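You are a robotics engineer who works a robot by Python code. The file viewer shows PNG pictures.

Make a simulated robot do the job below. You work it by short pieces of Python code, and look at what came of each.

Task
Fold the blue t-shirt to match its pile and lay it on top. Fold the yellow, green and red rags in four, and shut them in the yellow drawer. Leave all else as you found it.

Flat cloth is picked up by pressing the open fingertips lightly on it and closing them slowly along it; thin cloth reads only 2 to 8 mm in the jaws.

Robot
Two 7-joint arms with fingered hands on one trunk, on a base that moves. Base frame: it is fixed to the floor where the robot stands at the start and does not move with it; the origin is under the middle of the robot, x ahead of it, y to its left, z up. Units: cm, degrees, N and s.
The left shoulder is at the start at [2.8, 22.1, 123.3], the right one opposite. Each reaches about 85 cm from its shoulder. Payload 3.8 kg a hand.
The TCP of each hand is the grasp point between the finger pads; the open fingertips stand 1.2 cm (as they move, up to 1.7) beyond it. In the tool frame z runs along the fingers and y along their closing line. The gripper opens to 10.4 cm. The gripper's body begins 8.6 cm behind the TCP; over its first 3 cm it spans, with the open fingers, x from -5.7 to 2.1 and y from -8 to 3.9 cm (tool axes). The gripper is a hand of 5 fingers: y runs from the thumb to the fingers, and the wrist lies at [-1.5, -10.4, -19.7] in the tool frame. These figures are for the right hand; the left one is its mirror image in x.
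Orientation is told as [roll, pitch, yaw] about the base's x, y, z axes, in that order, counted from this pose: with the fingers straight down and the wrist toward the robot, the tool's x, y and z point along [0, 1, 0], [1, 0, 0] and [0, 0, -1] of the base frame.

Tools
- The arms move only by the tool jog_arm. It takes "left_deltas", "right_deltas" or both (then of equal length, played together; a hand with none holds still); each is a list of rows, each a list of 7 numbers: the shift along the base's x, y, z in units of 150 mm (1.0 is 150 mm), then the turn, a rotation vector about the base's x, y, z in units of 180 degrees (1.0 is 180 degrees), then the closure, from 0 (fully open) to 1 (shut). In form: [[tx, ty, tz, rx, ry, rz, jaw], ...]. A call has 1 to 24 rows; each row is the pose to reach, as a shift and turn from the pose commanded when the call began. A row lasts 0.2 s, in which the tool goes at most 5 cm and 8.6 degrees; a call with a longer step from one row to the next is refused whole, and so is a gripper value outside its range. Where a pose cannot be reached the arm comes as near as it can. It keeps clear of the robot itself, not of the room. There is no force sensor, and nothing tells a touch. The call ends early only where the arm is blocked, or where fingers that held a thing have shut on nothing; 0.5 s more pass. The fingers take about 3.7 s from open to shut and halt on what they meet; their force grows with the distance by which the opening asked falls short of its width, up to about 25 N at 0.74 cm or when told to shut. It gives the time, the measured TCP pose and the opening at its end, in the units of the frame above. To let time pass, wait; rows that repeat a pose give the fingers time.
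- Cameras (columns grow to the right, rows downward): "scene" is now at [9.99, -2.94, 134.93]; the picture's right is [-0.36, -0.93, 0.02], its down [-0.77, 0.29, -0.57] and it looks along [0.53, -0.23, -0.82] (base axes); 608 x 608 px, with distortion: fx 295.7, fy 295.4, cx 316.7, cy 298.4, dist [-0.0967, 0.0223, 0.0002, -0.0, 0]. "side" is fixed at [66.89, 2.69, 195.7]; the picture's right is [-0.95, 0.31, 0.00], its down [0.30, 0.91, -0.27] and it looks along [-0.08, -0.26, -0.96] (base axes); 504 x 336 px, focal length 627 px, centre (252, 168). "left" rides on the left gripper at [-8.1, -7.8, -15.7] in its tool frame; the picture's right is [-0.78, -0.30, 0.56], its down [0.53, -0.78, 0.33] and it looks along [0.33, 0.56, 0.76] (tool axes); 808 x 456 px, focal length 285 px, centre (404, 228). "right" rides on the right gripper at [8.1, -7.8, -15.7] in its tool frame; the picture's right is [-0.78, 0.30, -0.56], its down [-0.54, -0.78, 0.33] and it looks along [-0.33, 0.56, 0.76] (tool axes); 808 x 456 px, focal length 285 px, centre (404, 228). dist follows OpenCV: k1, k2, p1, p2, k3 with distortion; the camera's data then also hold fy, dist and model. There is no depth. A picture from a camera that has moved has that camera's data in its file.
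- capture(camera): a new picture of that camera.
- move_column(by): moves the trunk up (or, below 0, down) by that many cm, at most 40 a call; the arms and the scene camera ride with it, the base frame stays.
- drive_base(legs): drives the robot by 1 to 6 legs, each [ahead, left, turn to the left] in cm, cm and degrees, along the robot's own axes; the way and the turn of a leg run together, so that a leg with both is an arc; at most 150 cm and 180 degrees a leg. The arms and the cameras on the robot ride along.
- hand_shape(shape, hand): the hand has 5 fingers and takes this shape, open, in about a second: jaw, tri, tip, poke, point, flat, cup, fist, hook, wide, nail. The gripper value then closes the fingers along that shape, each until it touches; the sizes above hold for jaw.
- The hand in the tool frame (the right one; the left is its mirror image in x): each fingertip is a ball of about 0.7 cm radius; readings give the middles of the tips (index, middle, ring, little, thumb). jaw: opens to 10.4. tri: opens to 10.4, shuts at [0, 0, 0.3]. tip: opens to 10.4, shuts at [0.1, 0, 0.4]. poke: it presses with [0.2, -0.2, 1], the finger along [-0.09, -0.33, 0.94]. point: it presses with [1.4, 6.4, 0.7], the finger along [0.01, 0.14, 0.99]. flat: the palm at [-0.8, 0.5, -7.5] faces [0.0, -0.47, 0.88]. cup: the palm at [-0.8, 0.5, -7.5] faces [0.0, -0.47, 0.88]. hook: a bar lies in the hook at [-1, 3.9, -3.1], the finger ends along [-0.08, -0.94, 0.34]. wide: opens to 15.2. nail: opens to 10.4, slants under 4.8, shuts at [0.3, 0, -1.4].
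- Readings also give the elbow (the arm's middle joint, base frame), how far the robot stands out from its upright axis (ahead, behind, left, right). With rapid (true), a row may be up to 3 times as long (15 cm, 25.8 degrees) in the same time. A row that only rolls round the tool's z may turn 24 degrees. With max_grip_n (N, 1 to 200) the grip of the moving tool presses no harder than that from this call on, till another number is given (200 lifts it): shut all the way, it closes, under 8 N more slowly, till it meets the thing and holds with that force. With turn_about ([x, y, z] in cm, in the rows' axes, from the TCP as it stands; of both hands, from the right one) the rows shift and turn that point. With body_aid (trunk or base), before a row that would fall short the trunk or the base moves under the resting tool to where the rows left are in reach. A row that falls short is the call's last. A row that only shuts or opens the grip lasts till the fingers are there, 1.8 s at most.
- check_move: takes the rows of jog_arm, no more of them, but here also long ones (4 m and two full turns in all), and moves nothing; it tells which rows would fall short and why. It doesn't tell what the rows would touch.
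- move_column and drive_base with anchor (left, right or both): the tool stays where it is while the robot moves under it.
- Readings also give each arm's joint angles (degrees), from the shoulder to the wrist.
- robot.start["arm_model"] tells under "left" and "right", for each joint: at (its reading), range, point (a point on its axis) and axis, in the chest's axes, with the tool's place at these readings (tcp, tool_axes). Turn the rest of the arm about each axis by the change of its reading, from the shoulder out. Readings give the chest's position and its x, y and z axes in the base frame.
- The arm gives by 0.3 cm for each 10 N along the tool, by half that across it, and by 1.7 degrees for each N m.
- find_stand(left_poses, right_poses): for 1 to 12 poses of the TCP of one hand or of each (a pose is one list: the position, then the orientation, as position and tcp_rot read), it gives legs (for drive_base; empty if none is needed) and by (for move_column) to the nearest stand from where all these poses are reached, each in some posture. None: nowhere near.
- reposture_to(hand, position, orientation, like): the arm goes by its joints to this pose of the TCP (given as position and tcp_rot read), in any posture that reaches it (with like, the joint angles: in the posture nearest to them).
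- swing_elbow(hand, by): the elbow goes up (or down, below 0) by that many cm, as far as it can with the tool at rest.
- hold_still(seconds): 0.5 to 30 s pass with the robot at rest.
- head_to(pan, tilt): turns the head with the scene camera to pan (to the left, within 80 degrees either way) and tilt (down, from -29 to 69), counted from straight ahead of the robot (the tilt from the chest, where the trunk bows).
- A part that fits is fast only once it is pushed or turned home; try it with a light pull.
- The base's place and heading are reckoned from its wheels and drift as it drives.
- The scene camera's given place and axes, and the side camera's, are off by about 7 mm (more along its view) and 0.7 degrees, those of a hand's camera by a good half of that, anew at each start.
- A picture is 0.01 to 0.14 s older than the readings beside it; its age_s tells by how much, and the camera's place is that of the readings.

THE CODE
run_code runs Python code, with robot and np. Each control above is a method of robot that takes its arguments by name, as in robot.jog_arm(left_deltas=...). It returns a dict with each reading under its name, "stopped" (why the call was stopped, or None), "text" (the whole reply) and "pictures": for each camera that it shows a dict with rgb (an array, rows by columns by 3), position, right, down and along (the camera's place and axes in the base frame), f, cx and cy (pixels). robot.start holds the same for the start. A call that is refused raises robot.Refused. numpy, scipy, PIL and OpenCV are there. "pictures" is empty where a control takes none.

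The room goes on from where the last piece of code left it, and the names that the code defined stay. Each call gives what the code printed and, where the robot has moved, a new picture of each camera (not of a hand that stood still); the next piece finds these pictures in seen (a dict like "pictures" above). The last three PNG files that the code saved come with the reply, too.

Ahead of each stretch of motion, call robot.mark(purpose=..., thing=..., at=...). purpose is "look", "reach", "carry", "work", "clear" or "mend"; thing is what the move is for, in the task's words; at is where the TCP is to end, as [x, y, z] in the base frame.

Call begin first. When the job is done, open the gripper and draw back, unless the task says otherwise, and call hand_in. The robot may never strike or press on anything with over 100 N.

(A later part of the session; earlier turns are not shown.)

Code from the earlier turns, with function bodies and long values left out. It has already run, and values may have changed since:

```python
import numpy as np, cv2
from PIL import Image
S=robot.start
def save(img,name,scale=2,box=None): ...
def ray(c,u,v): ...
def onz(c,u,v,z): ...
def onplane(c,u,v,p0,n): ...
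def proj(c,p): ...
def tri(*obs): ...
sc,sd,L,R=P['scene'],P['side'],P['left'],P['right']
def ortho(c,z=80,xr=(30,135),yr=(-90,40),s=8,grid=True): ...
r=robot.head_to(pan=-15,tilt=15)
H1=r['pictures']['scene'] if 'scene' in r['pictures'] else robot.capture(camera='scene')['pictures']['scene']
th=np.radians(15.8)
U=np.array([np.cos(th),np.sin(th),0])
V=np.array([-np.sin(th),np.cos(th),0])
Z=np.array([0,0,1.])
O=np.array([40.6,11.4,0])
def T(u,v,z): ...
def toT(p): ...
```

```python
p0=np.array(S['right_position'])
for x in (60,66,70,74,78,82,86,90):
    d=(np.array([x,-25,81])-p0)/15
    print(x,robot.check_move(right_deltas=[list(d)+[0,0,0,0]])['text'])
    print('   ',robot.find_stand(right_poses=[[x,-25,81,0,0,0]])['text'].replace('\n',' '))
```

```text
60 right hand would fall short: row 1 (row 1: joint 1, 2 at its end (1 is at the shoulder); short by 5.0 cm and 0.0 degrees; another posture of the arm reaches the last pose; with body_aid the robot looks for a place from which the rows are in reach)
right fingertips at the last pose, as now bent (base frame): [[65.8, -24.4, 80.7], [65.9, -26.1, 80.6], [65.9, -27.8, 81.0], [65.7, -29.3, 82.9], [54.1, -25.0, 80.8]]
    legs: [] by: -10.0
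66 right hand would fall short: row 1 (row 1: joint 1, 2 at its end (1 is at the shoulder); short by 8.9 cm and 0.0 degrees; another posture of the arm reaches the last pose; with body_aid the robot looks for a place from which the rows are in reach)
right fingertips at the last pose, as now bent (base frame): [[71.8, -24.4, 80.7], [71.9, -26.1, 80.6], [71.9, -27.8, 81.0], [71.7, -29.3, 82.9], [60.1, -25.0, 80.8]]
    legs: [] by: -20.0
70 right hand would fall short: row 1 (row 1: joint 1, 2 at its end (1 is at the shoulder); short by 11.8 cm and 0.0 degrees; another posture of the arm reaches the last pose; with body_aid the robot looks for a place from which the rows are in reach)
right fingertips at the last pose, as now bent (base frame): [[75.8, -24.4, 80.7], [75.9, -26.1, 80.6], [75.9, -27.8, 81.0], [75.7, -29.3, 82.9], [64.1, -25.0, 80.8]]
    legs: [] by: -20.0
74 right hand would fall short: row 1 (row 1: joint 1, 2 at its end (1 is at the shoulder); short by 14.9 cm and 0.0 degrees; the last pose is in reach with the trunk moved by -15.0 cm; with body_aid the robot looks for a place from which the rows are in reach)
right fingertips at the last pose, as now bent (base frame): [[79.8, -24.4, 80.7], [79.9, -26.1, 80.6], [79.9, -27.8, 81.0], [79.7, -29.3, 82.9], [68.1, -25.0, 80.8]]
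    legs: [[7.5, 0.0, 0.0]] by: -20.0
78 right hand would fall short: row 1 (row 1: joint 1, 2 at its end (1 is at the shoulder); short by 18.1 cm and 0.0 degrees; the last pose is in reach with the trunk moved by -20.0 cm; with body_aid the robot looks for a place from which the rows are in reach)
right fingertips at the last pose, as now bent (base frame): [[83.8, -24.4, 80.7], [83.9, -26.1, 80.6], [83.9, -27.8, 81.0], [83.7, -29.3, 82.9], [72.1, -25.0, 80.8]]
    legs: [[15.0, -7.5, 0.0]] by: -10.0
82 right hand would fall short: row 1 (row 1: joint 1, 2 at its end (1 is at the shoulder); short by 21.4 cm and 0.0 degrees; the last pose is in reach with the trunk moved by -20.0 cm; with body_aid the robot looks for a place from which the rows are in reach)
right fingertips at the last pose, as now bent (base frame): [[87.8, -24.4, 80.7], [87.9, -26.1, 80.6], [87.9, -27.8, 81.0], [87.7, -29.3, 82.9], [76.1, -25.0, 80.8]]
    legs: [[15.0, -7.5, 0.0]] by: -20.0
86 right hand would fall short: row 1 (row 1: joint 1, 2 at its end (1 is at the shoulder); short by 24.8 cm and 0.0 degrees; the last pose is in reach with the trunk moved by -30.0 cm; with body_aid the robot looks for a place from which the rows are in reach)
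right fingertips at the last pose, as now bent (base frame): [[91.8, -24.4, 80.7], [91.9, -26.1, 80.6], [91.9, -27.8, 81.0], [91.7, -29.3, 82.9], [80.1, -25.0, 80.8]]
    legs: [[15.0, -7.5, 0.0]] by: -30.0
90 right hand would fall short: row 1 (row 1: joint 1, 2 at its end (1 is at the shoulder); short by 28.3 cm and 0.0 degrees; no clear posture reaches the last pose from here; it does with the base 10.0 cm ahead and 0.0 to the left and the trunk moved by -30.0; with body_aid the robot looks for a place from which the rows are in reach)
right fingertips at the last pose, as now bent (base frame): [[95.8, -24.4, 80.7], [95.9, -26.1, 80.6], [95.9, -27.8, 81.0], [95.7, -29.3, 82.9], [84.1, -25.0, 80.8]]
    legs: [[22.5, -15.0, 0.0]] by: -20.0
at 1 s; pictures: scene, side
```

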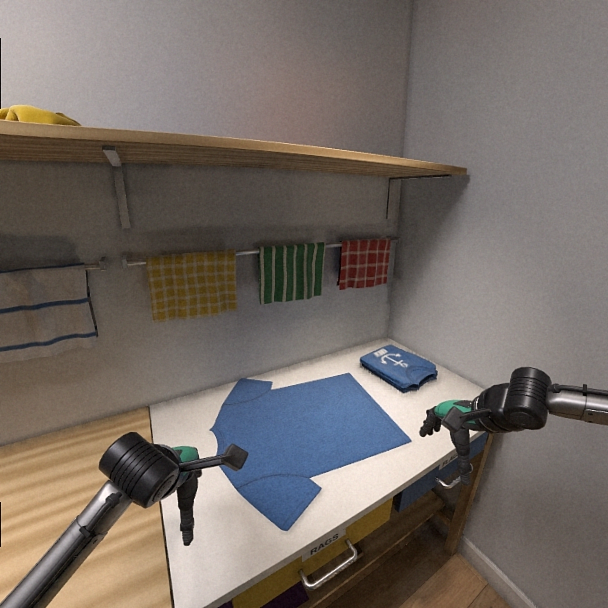

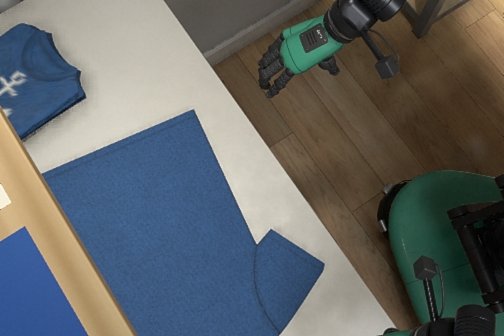

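```python
from scipy.spatial.transform import Rotation as Rot, Slerp
from scipy.optimize import least_squares
AM=S['arm_model']
R0=np.array([[0,1,0],[1,0,0],[0,0,-1.]]).T
def rpy2R(rpy): return Rot.from_euler('xyz',rpy,degrees=True).as_matrix()@R0
def R2rpy(Rm): return Rot.from_matrix(Rm@R0.T).as_euler('xyz',degrees=True)
def fk(h,q,cp=None,ca=None):
    m=AM[h]; Rm=np.eye(3); t=np.zeros(3); pts=[]
    for i in range(7):
        a=np.array(m['axis'][i]);a=a/np.linalg.norm(a); p=np.array(m['point'][i])
        pts.append(Rm@p+t)
        Ri=Rot.from_rotvec(a*np.radians(q[i]-m['at'][i])).as_matrix()
        t=Rm@(p-Ri@p)+t; Rm=Rm@Ri
    tcp=Rm@np.array(m['tcp'])+t; ax=Rm@np.array(m['tool_axes']).T
    pts=np.array(pts)
    if cp is not None:
        C=np.array(ca).T; return C@tcp+cp, C@ax, pts@C.T+cp
    return tcp,ax,pts
for h in ('left','right'):
    p,ax,pts=fk(h,S[h+'_joint angles'],np.array(S['chest position']),S['chest axes'])
    print(p,R2rpy(ax)); print(pts)
def iks(h,p,Rm,cp,ca,n=30,seed=0):
    rg=np.array(AM[h]['range']); rs=np.random.RandomState(seed); out=[]
    def f(q):
        a,b,_=fk(h,q,cp,ca); return np.r_[a-p,30*Rot.from_matrix(b@Rm.T).as_rotvec()]
    for i in range(n):
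        q0=rs.uniform(rg[:,0]*.7+rg[:,1]*.3,rg[:,0]*.3+rg[:,1]*.7)
        s=least_squares(f,q0,bounds=(rg[:,0],rg[:,1]),max_nfev=60)
        if s.cost<0.01: out.append((s.x,fk(h,s.x,cp,ca)[2][3],np.min(np.minimum(s.x-rg[:,0],rg[:,1]-s.x))))
    return out
def chest(x,z,pitch):
    return np.array([x,0,z]), Rot.from_euler('y',pitch,degrees=True).as_matrix().T
for p in ([42,-20,81],[60,-20,81],[78,-20,81]):
    print(p)
    for q,e,m in sorted(iks('right',np.array(p),R0,*chest(8,104,20),n=12),key=lambda s:s[1][2]): print('  ',q.round(),e.round(),round(m))
```

```text
[50.52  8.11 93.55] [-0.36  0.18 -0.09]
[[  2.78  15.21 123.27]
 [  2.78  22.11 123.27]
 [  6.89  25.4  116.27]
 [ 18.82  31.33 100.49]
 [ 27.07  24.74 103.2 ]
 [ 40.14   9.75 113.3 ]
 [ 43.44   9.72 108.89]]
[ 45.9  -36.49  96.86] [-0.16  0.08  0.09]
[[  2.78 -15.21 123.27]
 [  2.78 -22.11 123.27]
 [  3.09 -30.82 124.19]
 [  6.68 -51.11 125.6 ]
 [ 16.89 -48.64 122.67]
 [ 35.49 -37.95 116.6 ]
 [ 38.79 -37.96 112.2 ]]
[42, -20, 81]
[60, -20, 81]
   [  45.   14.   -8.  116.   12. -102.   14.] [ 27. -29.  78.] 13
   [  47.   23.  -14.  116.   20. -100.   22.] [ 27. -33.  80.] 15
   [ 49.  29. -18. 116.  25. -98.  27.] [ 27. -35.  81.] 17
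   [ 53.  37. -24. 116.  31. -94.  34.] [ 27. -39.  84.] 21
   [ 56.  42. -29. 116.  35. -91.  38.] [ 27. -41.  86.] 24
   [ 63.  49. -38. 116.  41. -87.  44.] [ 27. -43.  89.] 28
   [ 69.  53. -46. 116.  44. -83.  48.] [ 28. -44.  92.] 28
   [ 71.  54. -48. 116.  45. -82.  49.] [ 28. -44.  92.] 28
   [ 73.  56. -51. 116.  46. -81.  51.] [ 28. -45.  93.] 28
   [ 74.  56. -52. 116.  47. -81.  51.] [ 28. -45.  93.] 28
   [ 85.  60. -65. 116.  50. -76.  55.] [ 28. -46.  97.] 28
[78, -20, 81]
   [ 74.   3.  -6.  64.   5. -81.   4.] [ 37. -23.  88.] 26
   [ 74.  -5.   6.  64.  -6. -81.  -3.] [ 37. -20.  88.] 18
   [ 75.   9. -14.  64.  13. -80.   9.] [ 37. -26.  89.] 32
   [ 76.  11. -19.  64.  17. -79.  11.] [ 37. -27.  89.] 34
   [ 81. -22.  36.  64. -32. -75. -19.] [ 37. -13.  91.] 1
   [ 82.  22. -39.  64.  34. -75.  22.] [ 37. -31.  92.] 40
   [ 83.  23. -41.  64.  35. -74.  22.] [ 37. -32.  92.] 41
   [ 83.  23. -41.  64.  35. -74.  23.] [ 37. -32.  92.] 41
   [101.  33. -78.  64.  60. -62.  35.] [ 38. -35.  99.] 53
   [102.  33. -79.  64.  61. -61.  35.] [ 38. -35. 100.] 54
at 1 s; pictures: none, as the robot has not moved
```

```python
last=r
CMD={}
def sync(r):
    global last
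    last=r
    for h in ('left','right'):
        CMD[h]=[np.array(r[h+'_position'],float),rpy2R(r[h+'_tcp_rot']),CMD[h][2] if h in CMD else 0.0]
def show(r=None):
    r=r or last
    print('stopped:',r['stopped'],'t',r['t'],'base',r['robot x, y, heading'],'out',r['stands out'],'chest',r['chest position'],'pitch',round(np.degrees(np.arcsin(-r['chest axes'][0][2])),1),'trunk',r['trunk travel left (down, up)'])
    for h in ('left','right'):
        print(' ',h,'p',r[h+'_position'],'T',toT(r[h+'_position']).round(1),'rot',r[h+'_tcp_rot'],'w',r[h+'_width'],'q',np.round(r[h+'_joint angles']).astype(int).tolist(),'elbT',toT(r[h+'_elbow']).round(0))
def cap(c): return robot.capture(camera=c)['pictures'][c]
sync(S)
robot.mark(purpose='reach',thing='blue t-shirt',at=[56,-9,82])
r=robot.move_column(by=-12,anchor='both'); sync(r); show()
```

```text
stopped: None t 4.8 base [-0.05, -0.56, -0.2] out [58.0, 32.0, 36.0, 56.0] chest [2.47, 0.01, 111.24] pitch 10.9 trunk [-18.6, 27.0]
  left p [50.54, 8.12, 93.64] T [ 8.7 -5.9 93.6] rot [-0.3, 0.1, -0.2] w 10.36 q [51, 17, -33, 120, 18, -113, 40] elbT [-8. 21. 91.]
  right p [45.88, -36.54, 96.89] T [ -8.  -47.6  96.9] rot [-0.1, 0.0, 0.1] w 10.36 q [30, 118, -20, 126, 92, -44, 35] elbT [-51. -48. 123.]
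at 5 s; pictures: scene, side
```

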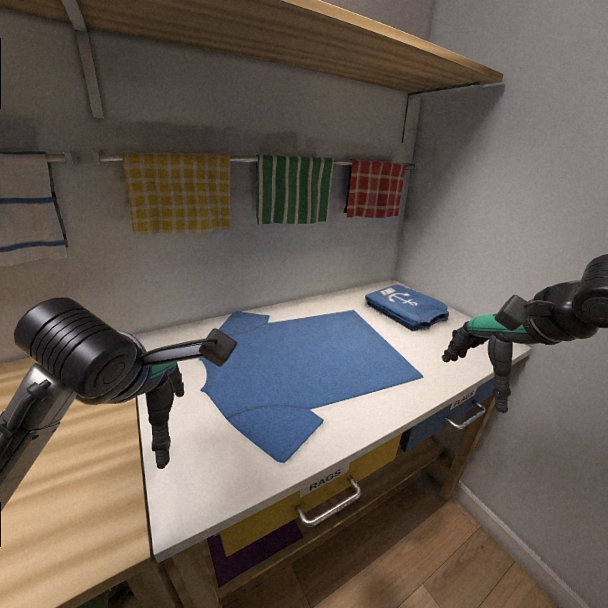

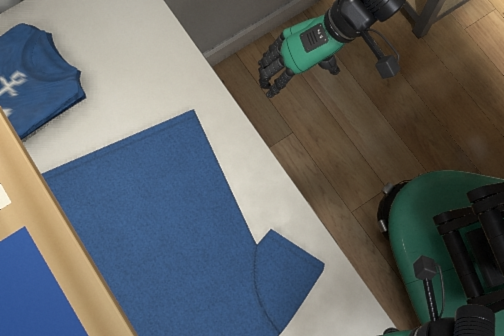

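```python
H2=seen['scene']
cp,ca=np.array(last['chest position']),last['chest axes']
for h,p in (('left',[44.7,17,81]),('left',[52,17,90]),('left',[71,15.5,83]),('right',[51,-17,81]),('right',[51,-17,92])):
    print(h,p)
    for q,e,m in sorted(iks(h,np.array(p),R0,cp,ca,n=8),key=lambda s:s[1][2]): print('  ',q.round(),e.round(),round(m))
Image.fromarray(ortho(H2)).save('a.png')
Image.fromarray(ortho(L)).save('b.png')
Image.fromarray(ortho(R)).save('c.png')
```

```text
left [44.7, 17, 81]
   [ 10.  13. -11. 134.   3. -95.  17.] [ 9. 28. 82.] 10
   [ 14.  25. -16. 134.  10. -94.  29.] [10. 34. 84.] 10
   [ 15.  29. -18. 134.  12. -93.  32.] [11. 35. 85.] 10
   [ 21.  43. -26. 134.  20. -89.  45.] [13. 41. 89.] 10
   [ 38.  57. -44. 134.  28. -82.  60.] [16. 46. 96.] 10
   [ 44.  60. -51. 134.  30. -80.  64.] [17. 46. 98.] 10
   [ 73.  66. -81. 134.  35. -73.  74.] [ 19.  48. 104.] 10
left [52, 17, 90]
   [  35.   10.  -11.  122.    7. -107.   15.] [21. 26. 85.] 8
   [ 63.  53. -50. 122.  44. -88.  55.] [ 23.  44. 100.] 22
   [ 71.  56. -59. 122.  47. -84.  58.] [ 23.  45. 103.] 22
   [ 73.  56. -61. 122.  48. -83.  59.] [ 23.  45. 103.] 22
   [ 75.  57. -63. 122.  49. -82.  60.] [ 23.  45. 104.] 22
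   [ 78.  58. -66. 122.  50. -81.  61.] [ 23.  45. 105.] 22
   [-42. 128.  47. 122.  64. -55.  79.] [ 23.  44. 121.] 19
left [71, 15.5, 83]
   [ 57.   0. -10.  67.   2. -77.   9.] [30. 22. 93.] 23
   [ 62.  13. -29.  67.  18. -74.  21.] [30. 27. 94.] 36
   [ 68.  21. -45.  67.  31. -71.  30.] [31. 31. 97.] 44
   [ 70.  23. -49.  67.  34. -69.  32.] [31. 31. 98.] 46
   [ 72.  24. -52.  67.  36. -68.  33.] [31. 32. 99.] 47
   [ 73.  25. -55.  67.  38. -68.  34.] [32. 32. 99.] 47
   [ 75.  26. -58.  67.  40. -67.  36.] [ 32.  33. 100.] 48
   [ 92.  30. -89.  67.  58. -56.  46.] [ 33.  34. 106.] 53
right [51, -17, 81]
   [ 21.   8. -10. 121.   3. -93.  13.] [ 14. -26.  82.] 22
   [ 24.  22. -18. 121.  12. -91.  26.] [ 15. -32.  85.] 23
   [ 26.  28. -21. 121.  16. -90.  31.] [ 16. -35.  86.] 23
   [ 32.  38. -30. 121.  22. -87.  41.] [ 17. -39.  89.] 23
   [ 32.  39. -30. 121.  23. -86.  41.] [ 17. -39.  89.] 23
   [ 44.  50. -45. 121.  30. -81.  53.] [ 19. -43.  94.] 23
   [ 47.  51. -48. 121.  32. -79.  55.] [ 20. -44.  96.] 23
   [ 48.  52. -49. 121.  32. -79.  55.] [ 20. -44.  96.] 23
right [51, -17, 92]
   [  37.    9.  -10.  124.    7. -112.   15.] [ 22. -26.  86.] 3
   [  39.   17.  -14.  124.   15. -110.   22.] [ 22. -30.  87.] 5
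   [  42.   27.  -20.  124.   24. -107.   32.] [ 22. -35.  89.] 8
   [  45.   33.  -24.  124.   29. -105.   37.] [ 23. -37.  91.] 10
   [ 53.  44. -34. 124.  39. -98.  47.] [ 23. -41.  96.] 17
   [ 68.  55. -52. 124.  48. -89.  56.] [ 23. -45. 102.] 20
   [ 68.  55. -52. 124.  48. -89.  57.] [ 23. -45. 102.] 20
   [ 69.  55. -53. 124.  48. -88.  57.] [ 23. -45. 102.] 20
at 5 s; pictures: a.png, b.png, c.png
```

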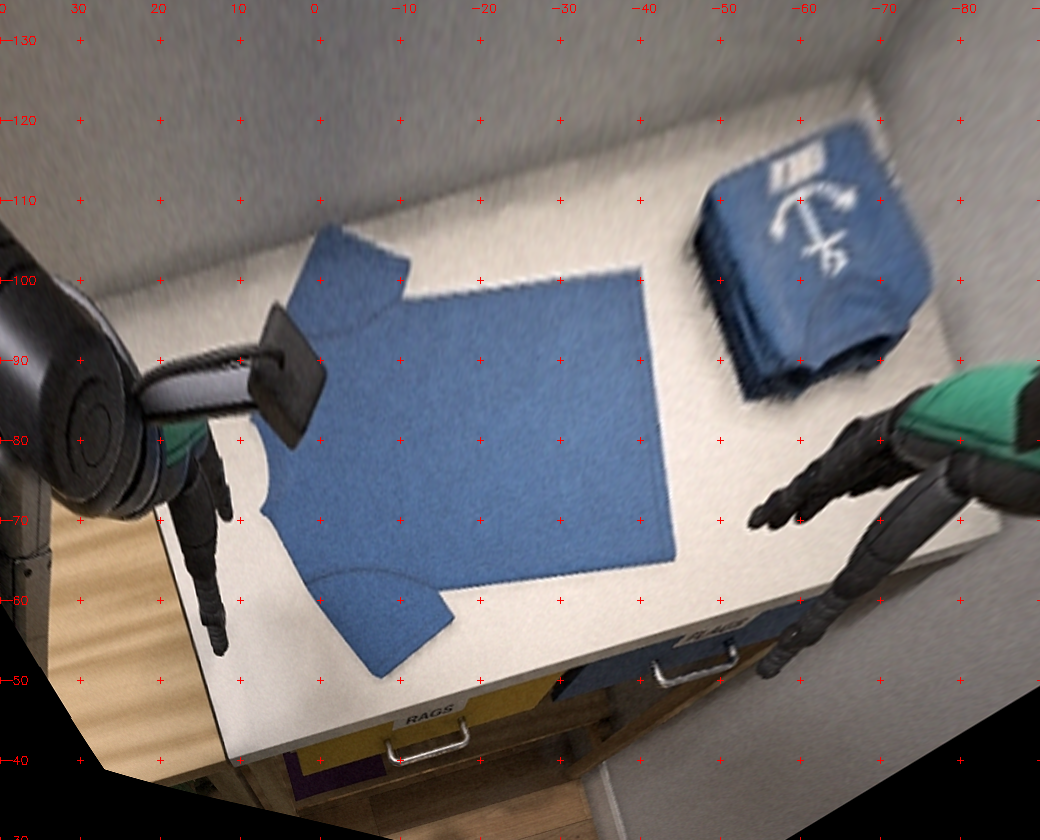

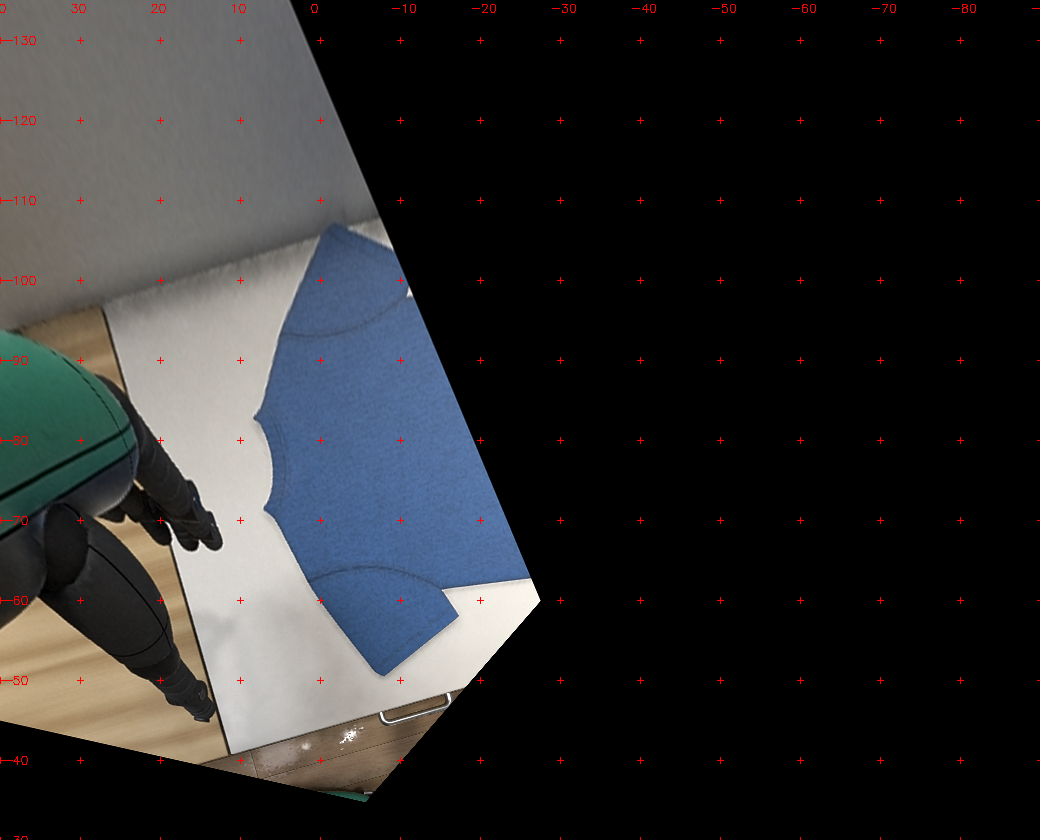

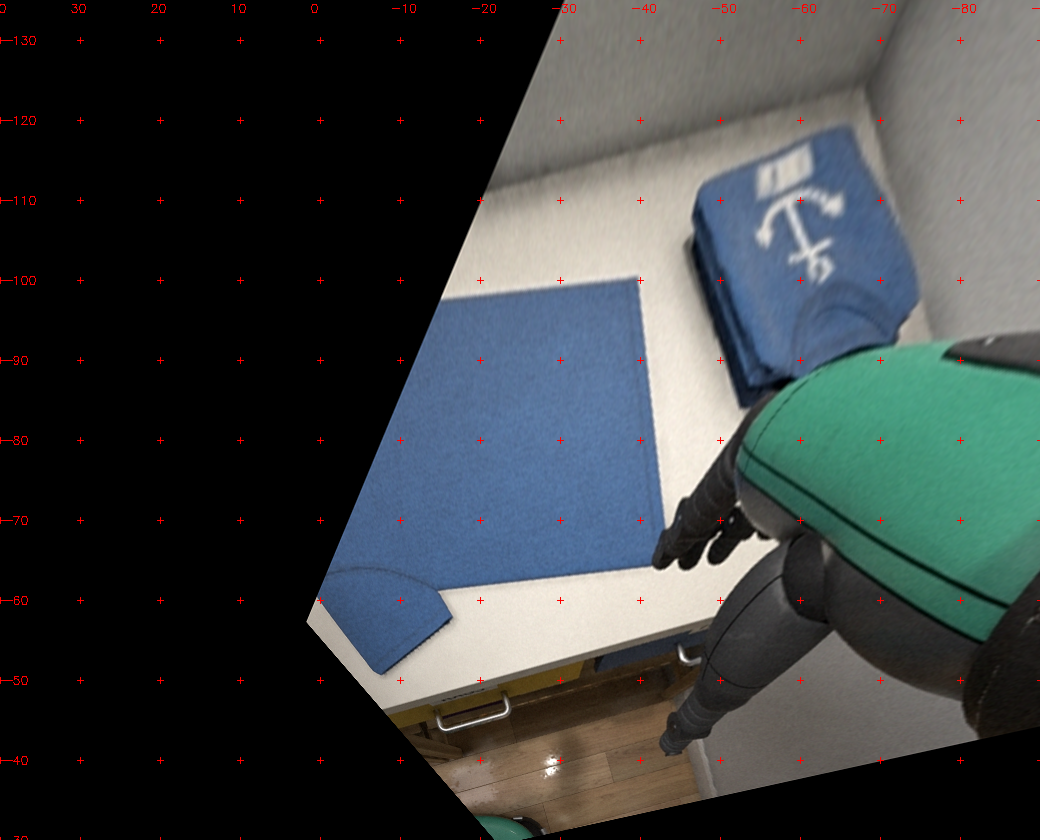

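```python
robot.mark(purpose='reach',thing='blue t-shirt',at=[68,-41,82])
r=robot.reposture_to(hand='right',position=[51,-20,93],orientation=[0,0,0],like=[55,45,-36,124,40,-97,48]); sync(r); show()
def leg_to(x,y,hd):
    bx,by,bh=last['robot x, y, heading']; dth=np.radians(hd-bh)
    d=Rot.from_euler('z',-(bh+(hd-bh)/2),degrees=True).apply([x-bx,y-by,0])[:2]/np.sinc(dth/2/np.pi)
    return [float(d[0]),float(d[1]),float(hd-bh)]
lg=leg_to(14.8,-33.3,10); print(lg)
r=robot.drive_base(legs=[lg]); sync(r); show()
```

```text
stopped: None t 7.5 base [-0.05, -0.56, -0.2] out [58.0, 32.0, 36.0, 51.0] chest [2.53, 0.0, 111.17] pitch 11.0 trunk [-18.6, 27.0]
  left p [50.54, 8.11, 93.53] T [ 8.7 -5.9 93.5] rot [-0.3, 0.2, -0.2] w 10.36 q [51, 17, -33, 120, 18, -113, 40] elbT [-9. 21. 90.]
  right p [50.99, -19.98, 93.0] T [  1.5 -33.   93. ] rot [-0.2, 0.1, -0.2] w 10.36 q [52, 49, -31, 125, 44, -96, 45] elbT [-33. -47.  97.]
[12.015037355940905, -33.933578408277775, 10.2]
stopped: None t 9.9 base [15.11, -31.99, 10.6] out [58.0, 38.0, 36.0, 51.0] chest [17.57, -31.4, 111.14] pitch 10.9 trunk [-18.6, 27.0]
  left p [63.31, -14.69, 93.54] T [ 14.7 -31.3  93.5] rot [-0.3, 0.2, 10.3] w 10.36 q [51, 17, -33, 120, 18, -113, 40] elbT [-7. -8. 91.]
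  right p [68.88, -42.23, 93.05] T [ 12.6 -59.3  93. ] rot [0.0, -0.1, 10.4] w 10.36 q [52, 50, -31, 125, 44, -96, 45] elbT [-19. -80.  97.]
at 10 s; pictures: scene, right, left, side
```

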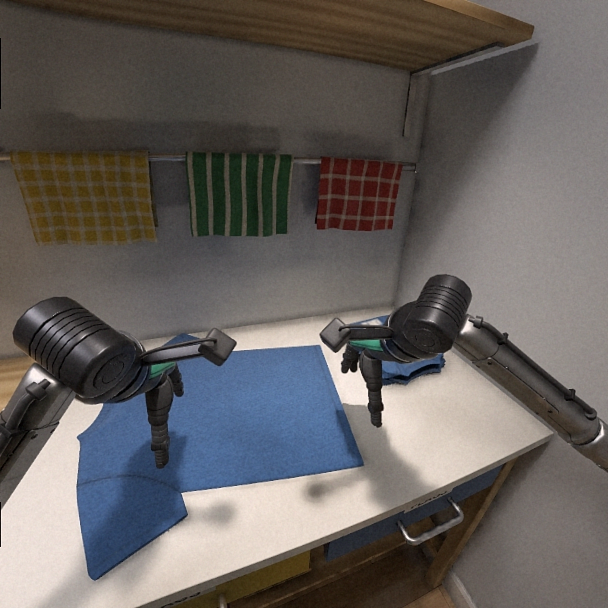

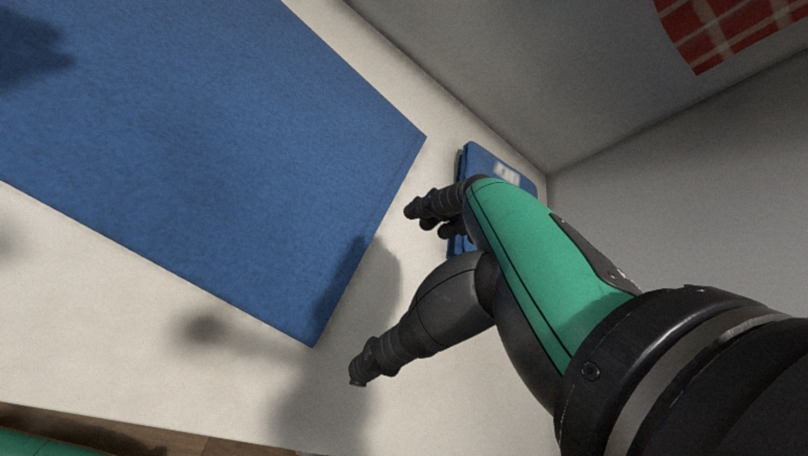

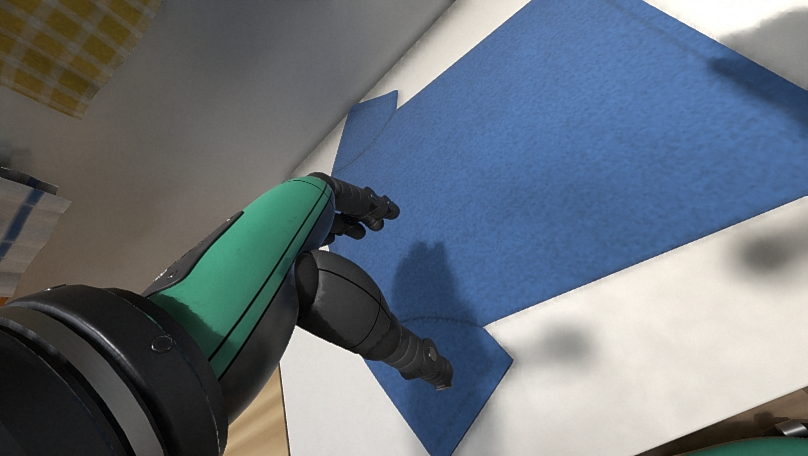

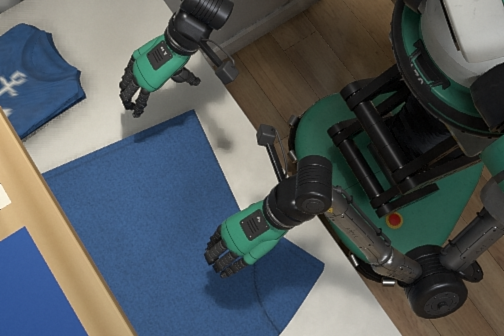

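```python
A=dict(seen)
H3,L3,R3=A['scene'],A['left'],A['right']
kw=dict(xr=(45,110),yr=(-55,15),s=12)
Image.fromarray(ortho(H3,**kw)).save('a.png')
Image.fromarray(ortho(L3,**kw)).save('b.png')
Image.fromarray(ortho(R3,**kw)).save('c.png')
def refine(c,u,v,w=4):
    g=c['rgb'][...,0].astype(np.float32)
    p=np.array([[[u,v]]],np.float32)
    cv2.cornerSubPix(g,p,(w,w),(-1,-1),(3,40,0.01)); return p[0,0]
obs=dict(hemN=[(H3,363,465),(R3,313,347),(R,414,212)],hemF=[(H3,321,345),(R3,427,137),(R,445,85)],
 pitN=[(H3,181,492),(L3,483,326),(L,636,96),(R,215,104)],cufN=[(H3,188,515),(L3,513,360),(L,687,99),(R,213,130)])
for k,o in obs.items():
    oo=[(c,*refine(c,u,v)) for c,u,v in o]
    print(k,tri(*oo),tri(*oo[:2]),[onz(c,u,v,80.2)[:2] for c,u,v in oo])
```

```text
hemN (array([ 64.62, -42.89,  80.89]), [0.85, 0.15, 0.75]) (array([ 64.83, -43.47,  79.62]), [0.4, 0.4]) [array([ 64.5 , -43.73]), array([ 64.73, -42.91]), array([ 65.83, -42.73])]
hemF (array([ 99.99, -39.54,  80.55]), [0.84, 0.68, 0.27]) (array([ 75.29, -36.83,  97.96]), [0.14, 0.14]) [array([101.45, -40.36]), array([100.02, -38.94]), array([100.08, -39.56])]
pitN (array([ 60.94, -14.75,  80.34]), [0.38, 0.24, 0.18, 0.03]) (array([ 61.36, -14.24,  78.97]), [0.13, 0.13]) [array([ 60.66, -14.54]), array([ 61.2 , -14.77]), array([ 61.19, -15.  ]), array([ 61.01, -14.72])]
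cufN (array([ 57.62, -16.77,  80.59]), [0.32, 0.24, 0.19, 0.07]) (array([ 57.88, -16.4 ,  79.5 ]), [0.11, 0.11]) [array([ 57.52, -16.5 ]), array([ 57.87, -16.68]), array([ 57.96, -17.2 ]), array([ 57.78, -16.67])]
at 10 s; pictures: a.png, b.png, c.png
```

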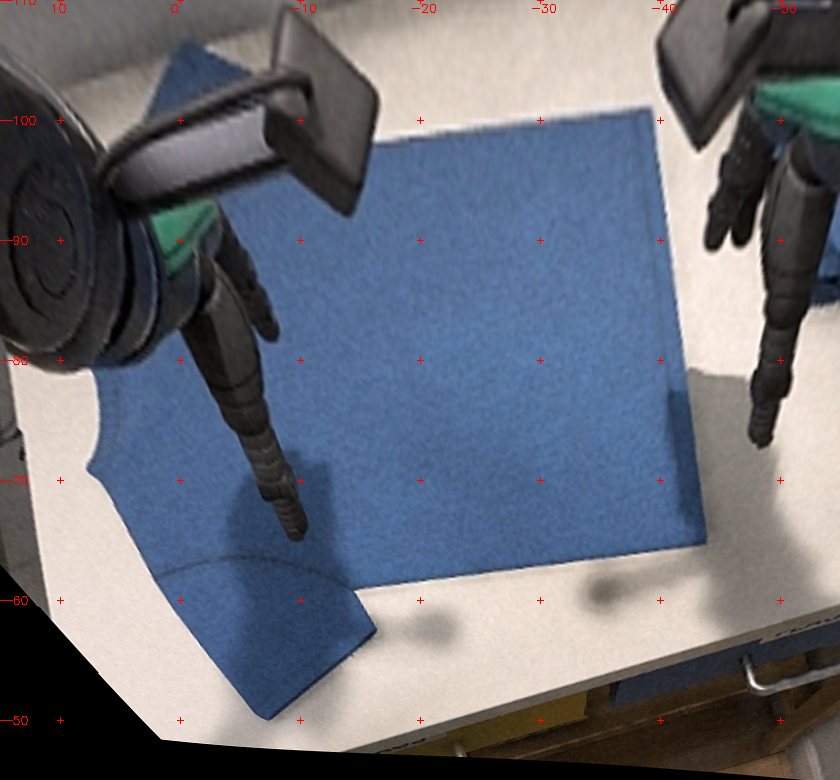

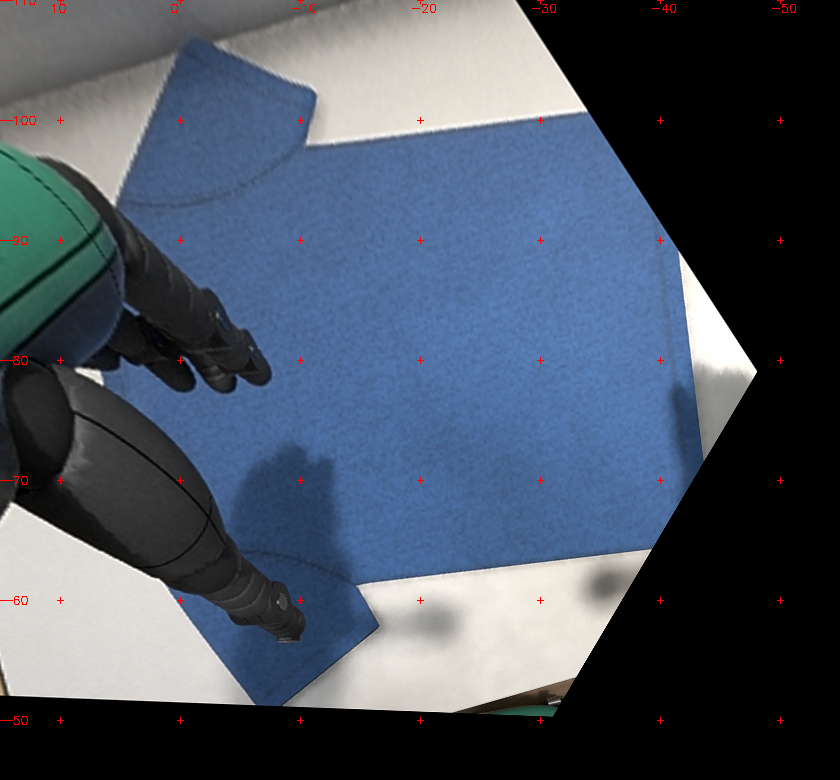

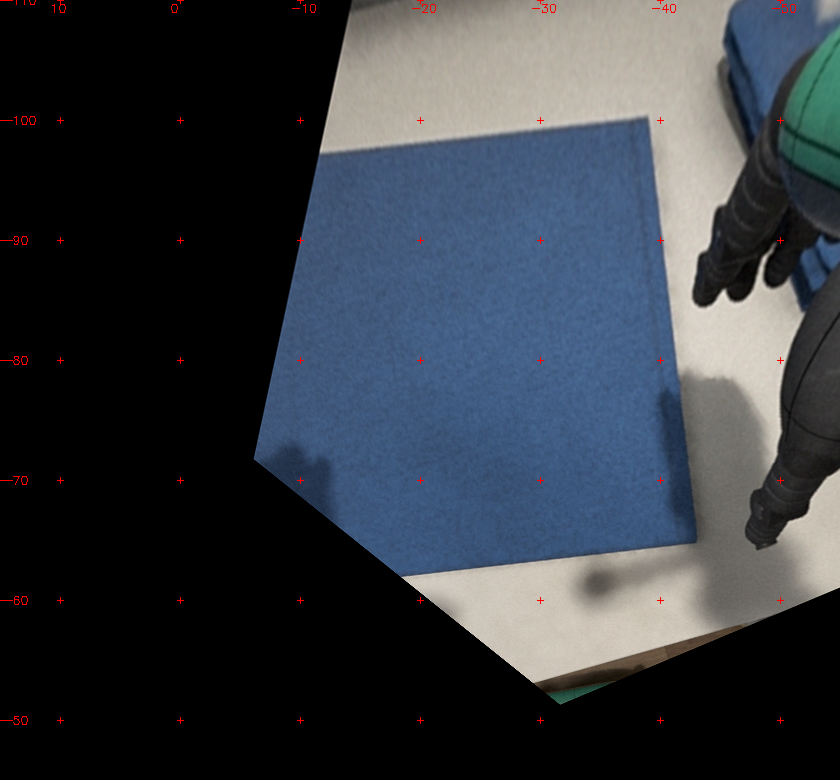

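```python
print(tri((sd,19,77),(sc,130+735/3,442/3),(R,430+505/6,60+535/6)))
print(tri((sd,200/2.5,177/2.5),(sc,130+832/3,462/3),(R,430+625/6,60+810/6)))
kw=dict(xr=(75,125),yr=(-80,-38),s=10)
for z,n in ((83.5,'a.png'),(80.5,'b.png')):
    Image.fromarray(np.hstack([ortho(c,z=z,**kw) for c in (sc,R,sd)])).save(n)
save(H3['rgb'],'c.png',8,(360,330,470,400))
```

```text
(array([ 93.97, -58.6 ,  84.14]), [0.22, 0.37, 0.44])
(array([ 80.14, -58.85,  87.89]), [4.82, 2.46, 2.54])
at 10 s; pictures: a.png, b.png, c.png
```

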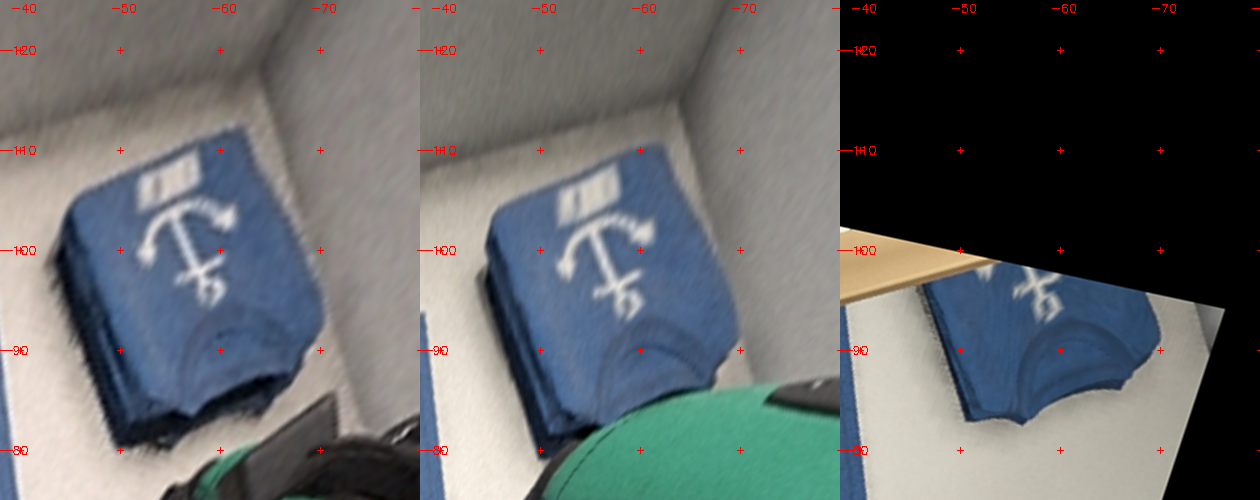

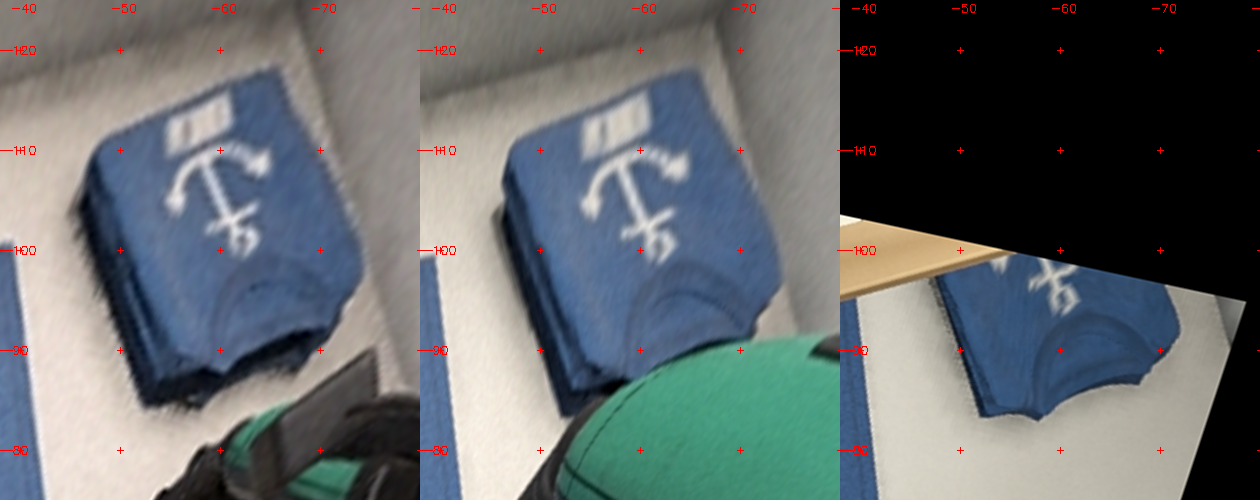

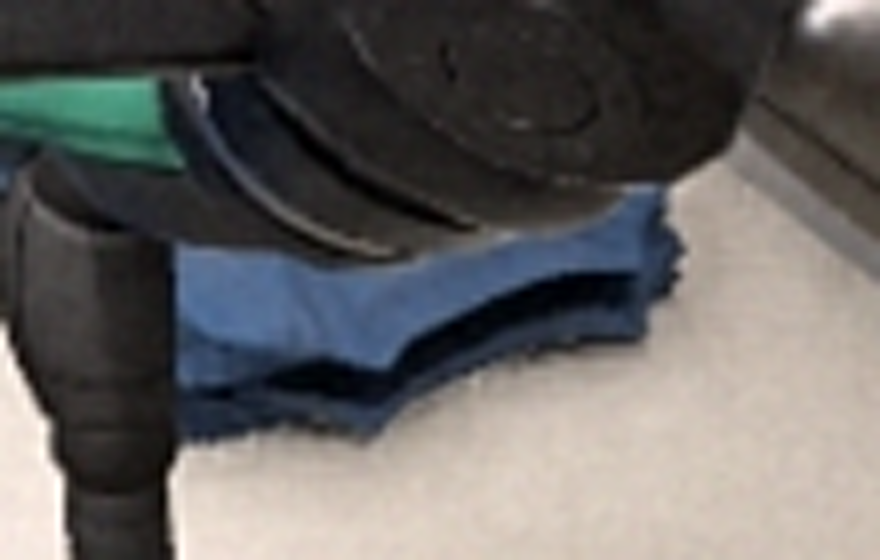

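```python
from scipy.interpolate import PchipInterpolator
def yawR(y,pitch=0,roll=0):
    # pitch<0: fingers swing forward
    return Rot.from_euler('xyz',[roll,pitch,y],degrees=True).as_matrix()@R0
def track(h,wps,n,ease=True,ts=None):
    """wps: list of (pos,R or None,closure or None); n rows"""
    p0,Rm0,c0=CMD[h]; Ps=[p0];Rs=[Rm0];Cs=[c0]
    for p,Rm,c in wps:
        Ps.append(np.array(p,float) if p is not None else Ps[-1]);Rs.append(Rm if Rm is not None else Rs[-1]);Cs.append(c if c is not None else Cs[-1])
    if ts is None:
        d=[max(np.linalg.norm(Ps[i+1]-Ps[i]),Rot.from_matrix(Rs[i+1]@Rs[i].T).magnitude()*57.3*5/8.6,1e-3) for i in range(len(wps))]
        ts=np.r_[0,np.cumsum(d)]
    else: ts=np.r_[0,ts]
    ts=ts/ts[-1]
    s=np.arange(1,n+1)/n
    if ease: s=0.5*s+0.5*(s*s*(3-2*s))
    s=np.clip(s,0,1)
    pp=PchipInterpolator(ts,np.array(Ps))(s); rr=Slerp(ts,Rot.from_matrix(np.array(Rs)))(s).as_matrix(); cc=np.interp(s,ts,Cs)
    return [(pp[i],rr[i],float(cc[i])) for i in range(n)]
def rows(h,tr):
    p0,Rm0,_=CMD[h]
    return [[float(x) for x in np.r_[(p-p0)/15,Rot.from_matrix(Rm@Rm0.T).as_rotvec()/np.pi,np.clip(c,0,1)]] for p,Rm,c in tr]
def play(left=None,right=None,check=False,quiet=False,**kw):
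    global last
    trs={h:t for h,t in (('left',left),('right',right)) if t}
    n=max(len(t) for t in trs.values())
    for h in trs: trs[h]=list(trs[h])+[trs[h][-1]]*(n-len(trs[h]))
    if check:
        idx=np.unique(np.linspace(0,n-1,min(n,24)).round().astype(int))
        print(robot.check_move(**{h+'_deltas':rows(h,[t[i] for i in idx]) for h,t in trs.items()})['text']); return
    k=int(np.ceil(n/24)); cuts=np.linspace(0,n,k+1).round().astype(int)
    for a,b in zip(cuts[:-1],cuts[1:]):
        r=robot.jog_arm(**{h+'_deltas':rows(h,t[a:b]) for h,t in trs.items()},**kw)
        last=r
        if r['stopped']:
            for h,t in trs.items(): CMD[h][2]=t[b-1][2]
            sync(r); print(r['text']); break
        for h,t in trs.items(): CMD[h]=[np.array(t[b-1][0]),t[b-1][1],t[b-1][2]]
    if not quiet:
        show(r)
        for h in trs: print('  err',h,(np.array(r[h+'_position'])-CMD[h][0]).round(2),'tips',r[h+'_fingertips'])
    return r
sa=np.radians(6.55); SW=np.array([np.cos(sa),np.sin(sa),0]); SA=np.array([-np.sin(sa),np.cos(sa),0]); Hm=np.array([82.7,-41.3,0])
def SP(w,a,z): return Hm+w*SW+a*SA+z*Z
def toS(p): q=np.array(p)-Hm; return np.array([q@SW,q@SA,q[2]])
RS=yawR(6.55)
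gl=SP(-23.7,36.3,83); gr=SP(-15.0,2.3,83)
tl=track('left',[(gl+[0.5,-0.5,3],RS,0.45),(gl,RS,0.577)],11); tr_=track('right',[(gr+[0,0,3],RS,0.5),(gr,RS,0.65)],12)
play(tl,tr_,check=True)
robot.mark(purpose='reach',thing='blue t-shirt, near sleeve and hem corner',at=list(gl))
r=play(tl,tr_)
print(r['pictures'].keys())
```

```text
every row is in reach
left fingertips at the last pose, as now bent (base frame): [[60.9, -8.0, 82.7], [60.8, -6.3, 82.6], [60.7, -4.6, 83.0], [60.3, -3.1, 84.9], [49.2, -8.7, 82.8]]
right fingertips at the last pose, as now bent (base frame): [[73.3, -39.6, 82.7], [73.6, -41.3, 82.6], [73.8, -42.9, 83.0], [73.8, -44.5, 84.9], [61.7, -41.5, 82.8]]
stopped: None t 13.0 base [15.14, -32.03, 10.6] out [56.0, 38.0, 46.0, 51.0] chest [17.68, -31.56, 111.16] pitch 11.0 trunk [-18.6, 27.0]
  left p [55.14, -8.05, 82.99] T [  8.7 -22.7  83. ] rot [0.0, -0.1, 6.9] w 4.48 q [19, 36, -21, 138, 20, -94, 36] elbT [-20.   2.  87.]
  right p [67.63, -40.86, 82.93] T [ 11.8 -57.6  82.9] rot [0.1, 0.2, 6.7] w 3.64 q [41, 49, -38, 125, 30, -87, 53] elbT [-22. -79.  94.]
  err left [ 0.13 -0.11 -0.01] tips [[-0.64, 2.9, 0.36], [1.04, 3.06, 0.41], [2.67, 3.02, 0.01], [4.21, 3.16, -1.14], [0.01, -2.98, 0.27]]
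  err right [ 0.09 -0.13 -0.07] tips [[0.6, 2.4, 0.43], [-1.13, 2.48, 0.36], [-2.69, 2.63, 0.05], [-4.3, 2.78, -1.18], [0.01, -2.48, 0.31]]
dict_keys([])
at 13 s; pictures: scene, right, left, side
```

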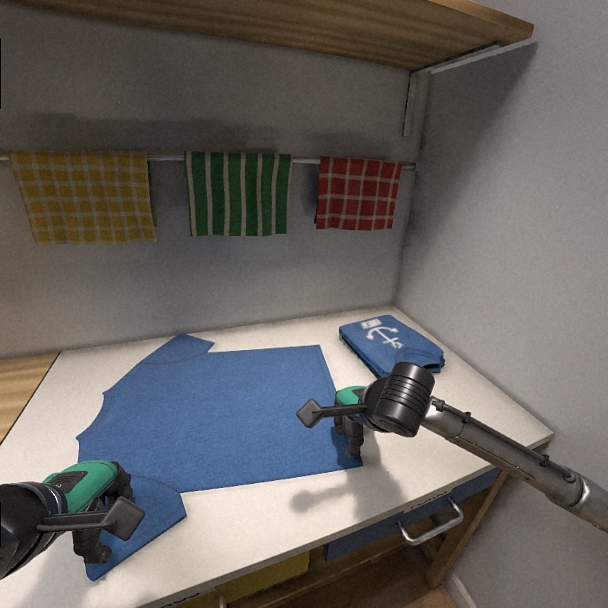

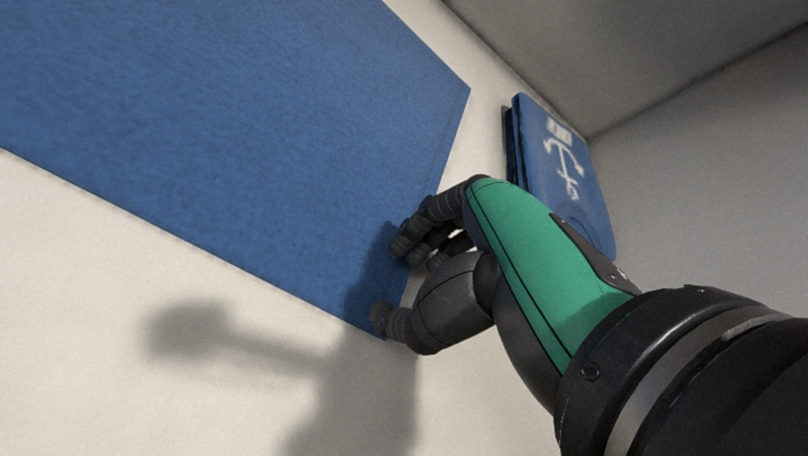

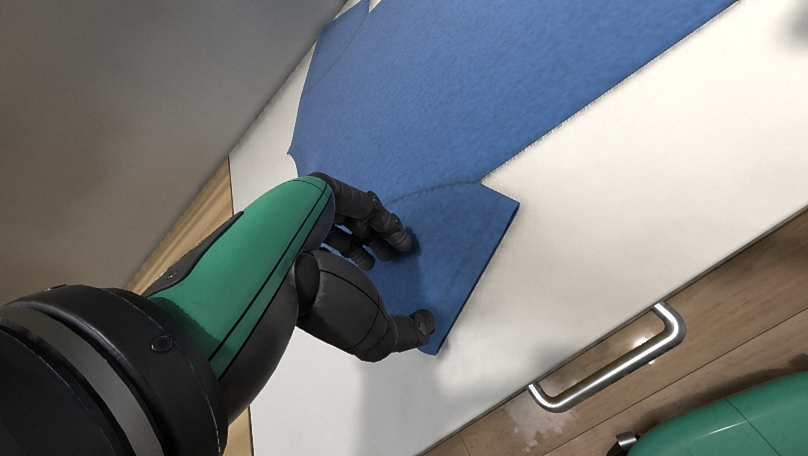

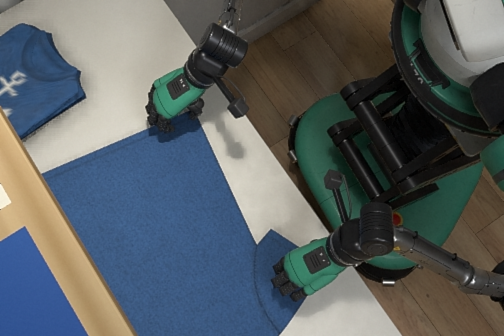

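```python
L4,R4=seen['left'],seen['right']
print(tri((L3,*refine(L3,483,326)),(L4,*refine(L4,481,182))),tri((L3,*refine(L3,513,360)),(L4,*refine(L4,519,202))))
print(tri((R3,*refine(R3,427,137)),(R4,*refine(R4,470,89))))
def tipsW(h,r=None):
    r=r or last; return np.array(r[h+'_position'])+np.array(r[h+'_fingertips'])@rpy2R(r[h+'_tcp_rot']).T
def overlay(c,pts,box,scale=4,col=(255,255,0)):
    im=cv2.resize(np.ascontiguousarray(c['rgb'][box[1]:box[3],box[0]:box[2]]),None,fx=scale,fy=scale,interpolation=cv2.INTER_CUBIC)
    for p in pts:
        u,v=proj(c,p); cv2.circle(im,(int((u+.5-box[0])*scale),int((v+.5-box[1])*scale)),4,col,1)
    return im
for h,c,n in (('left',L4,'a.png'),('right',R4,'b.png')):
    t=tipsW(h); t2=t.copy(); t2[:,2]=80.3
    Image.fromarray(overlay(c,list(t[[0,1,4]])+list(t2[[0,1,4]]),(320,170,540,380))).save(n)
```

```text
(array([ 61.21, -14.74,  80.11]), [0.0, 0.0]) (array([ 57.91, -16.65,  80.44]), [0.1, 0.1])
(array([100.95, -39.07,  79.52]), [0.06, 0.06])
at 13 s; pictures: a.png, b.png
```

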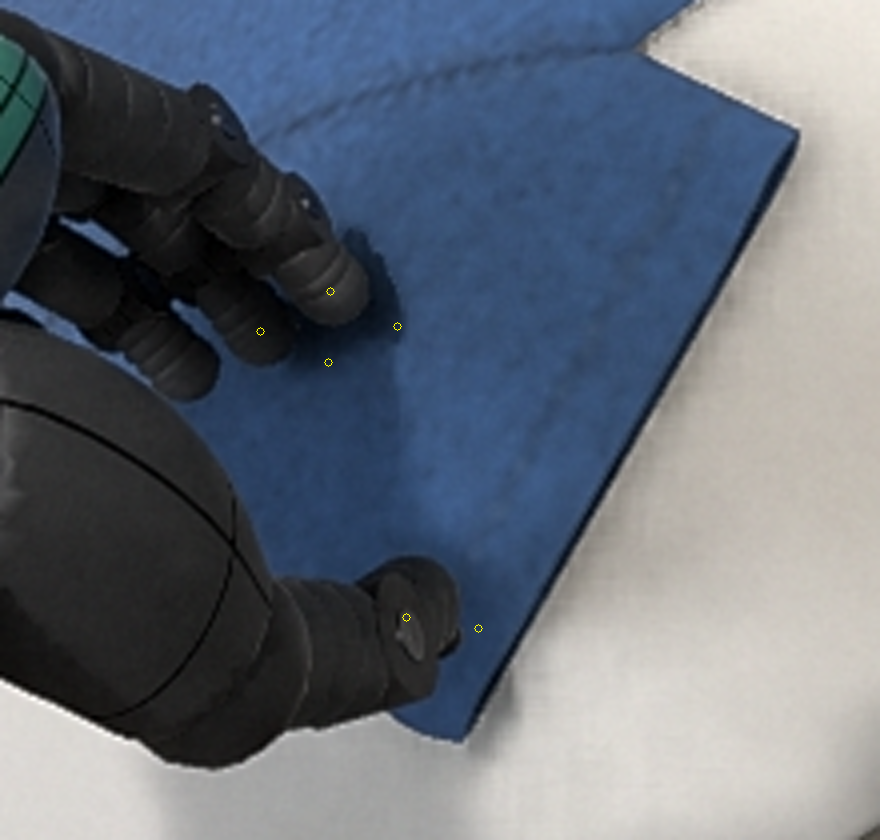

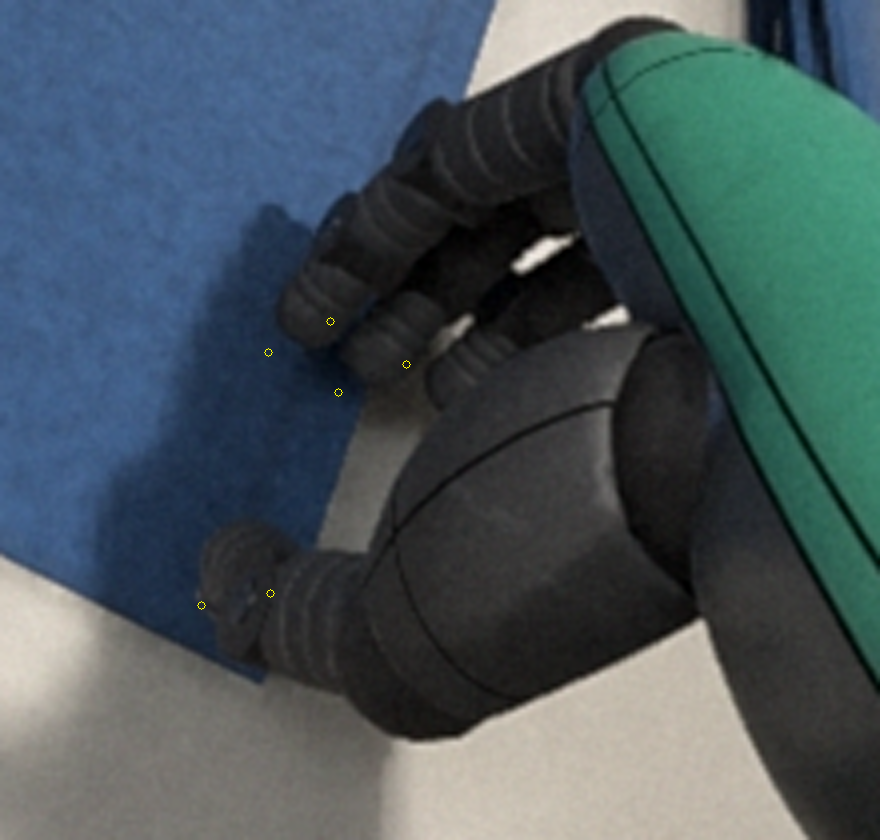

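```python
gl=SP(-23.7,36.3,81.1); gr=SP(-15.3,2.4,81.1)
r=play(track('left',[(gl,RS,None)],4),track('right',[(gr,RS,None)],4))
```

```text
stopped: None t 14.1 base [15.14, -32.03, 10.6] out [56.0, 38.0, 46.0, 51.0] chest [17.64, -31.57, 111.17] pitch 10.9 trunk [-18.6, 27.0]
  left p [55.16, -8.08, 81.29] T [  8.7 -22.7  81.3] rot [0.0, -0.1, 6.4] w 4.44 q [16, 37, -21, 136, 18, -90, 36] elbT [-21.   3.  87.]
  right p [67.32, -40.83, 81.07] T [ 11.5 -57.5  81.1] rot [0.1, 0.1, 6.7] w 3.78 q [38, 49, -39, 124, 27, -84, 54] elbT [-22. -79.  93.]
  err left [ 0.15 -0.14  0.19] tips [[-0.64, 2.9, 0.36], [1.14, 2.85, 0.41], [2.67, 3.02, 0.01], [4.21, 3.16, -1.14], [0.01, -2.98, 0.27]]
  err right [ 0.09 -0.17 -0.03] tips [[0.63, 2.55, 0.39], [-1.13, 2.48, 0.36], [-2.69, 2.63, 0.05], [-4.3, 2.78, -1.18], [0.05, -2.57, 0.36]]
at 14 s; pictures: scene, right, left, side
```

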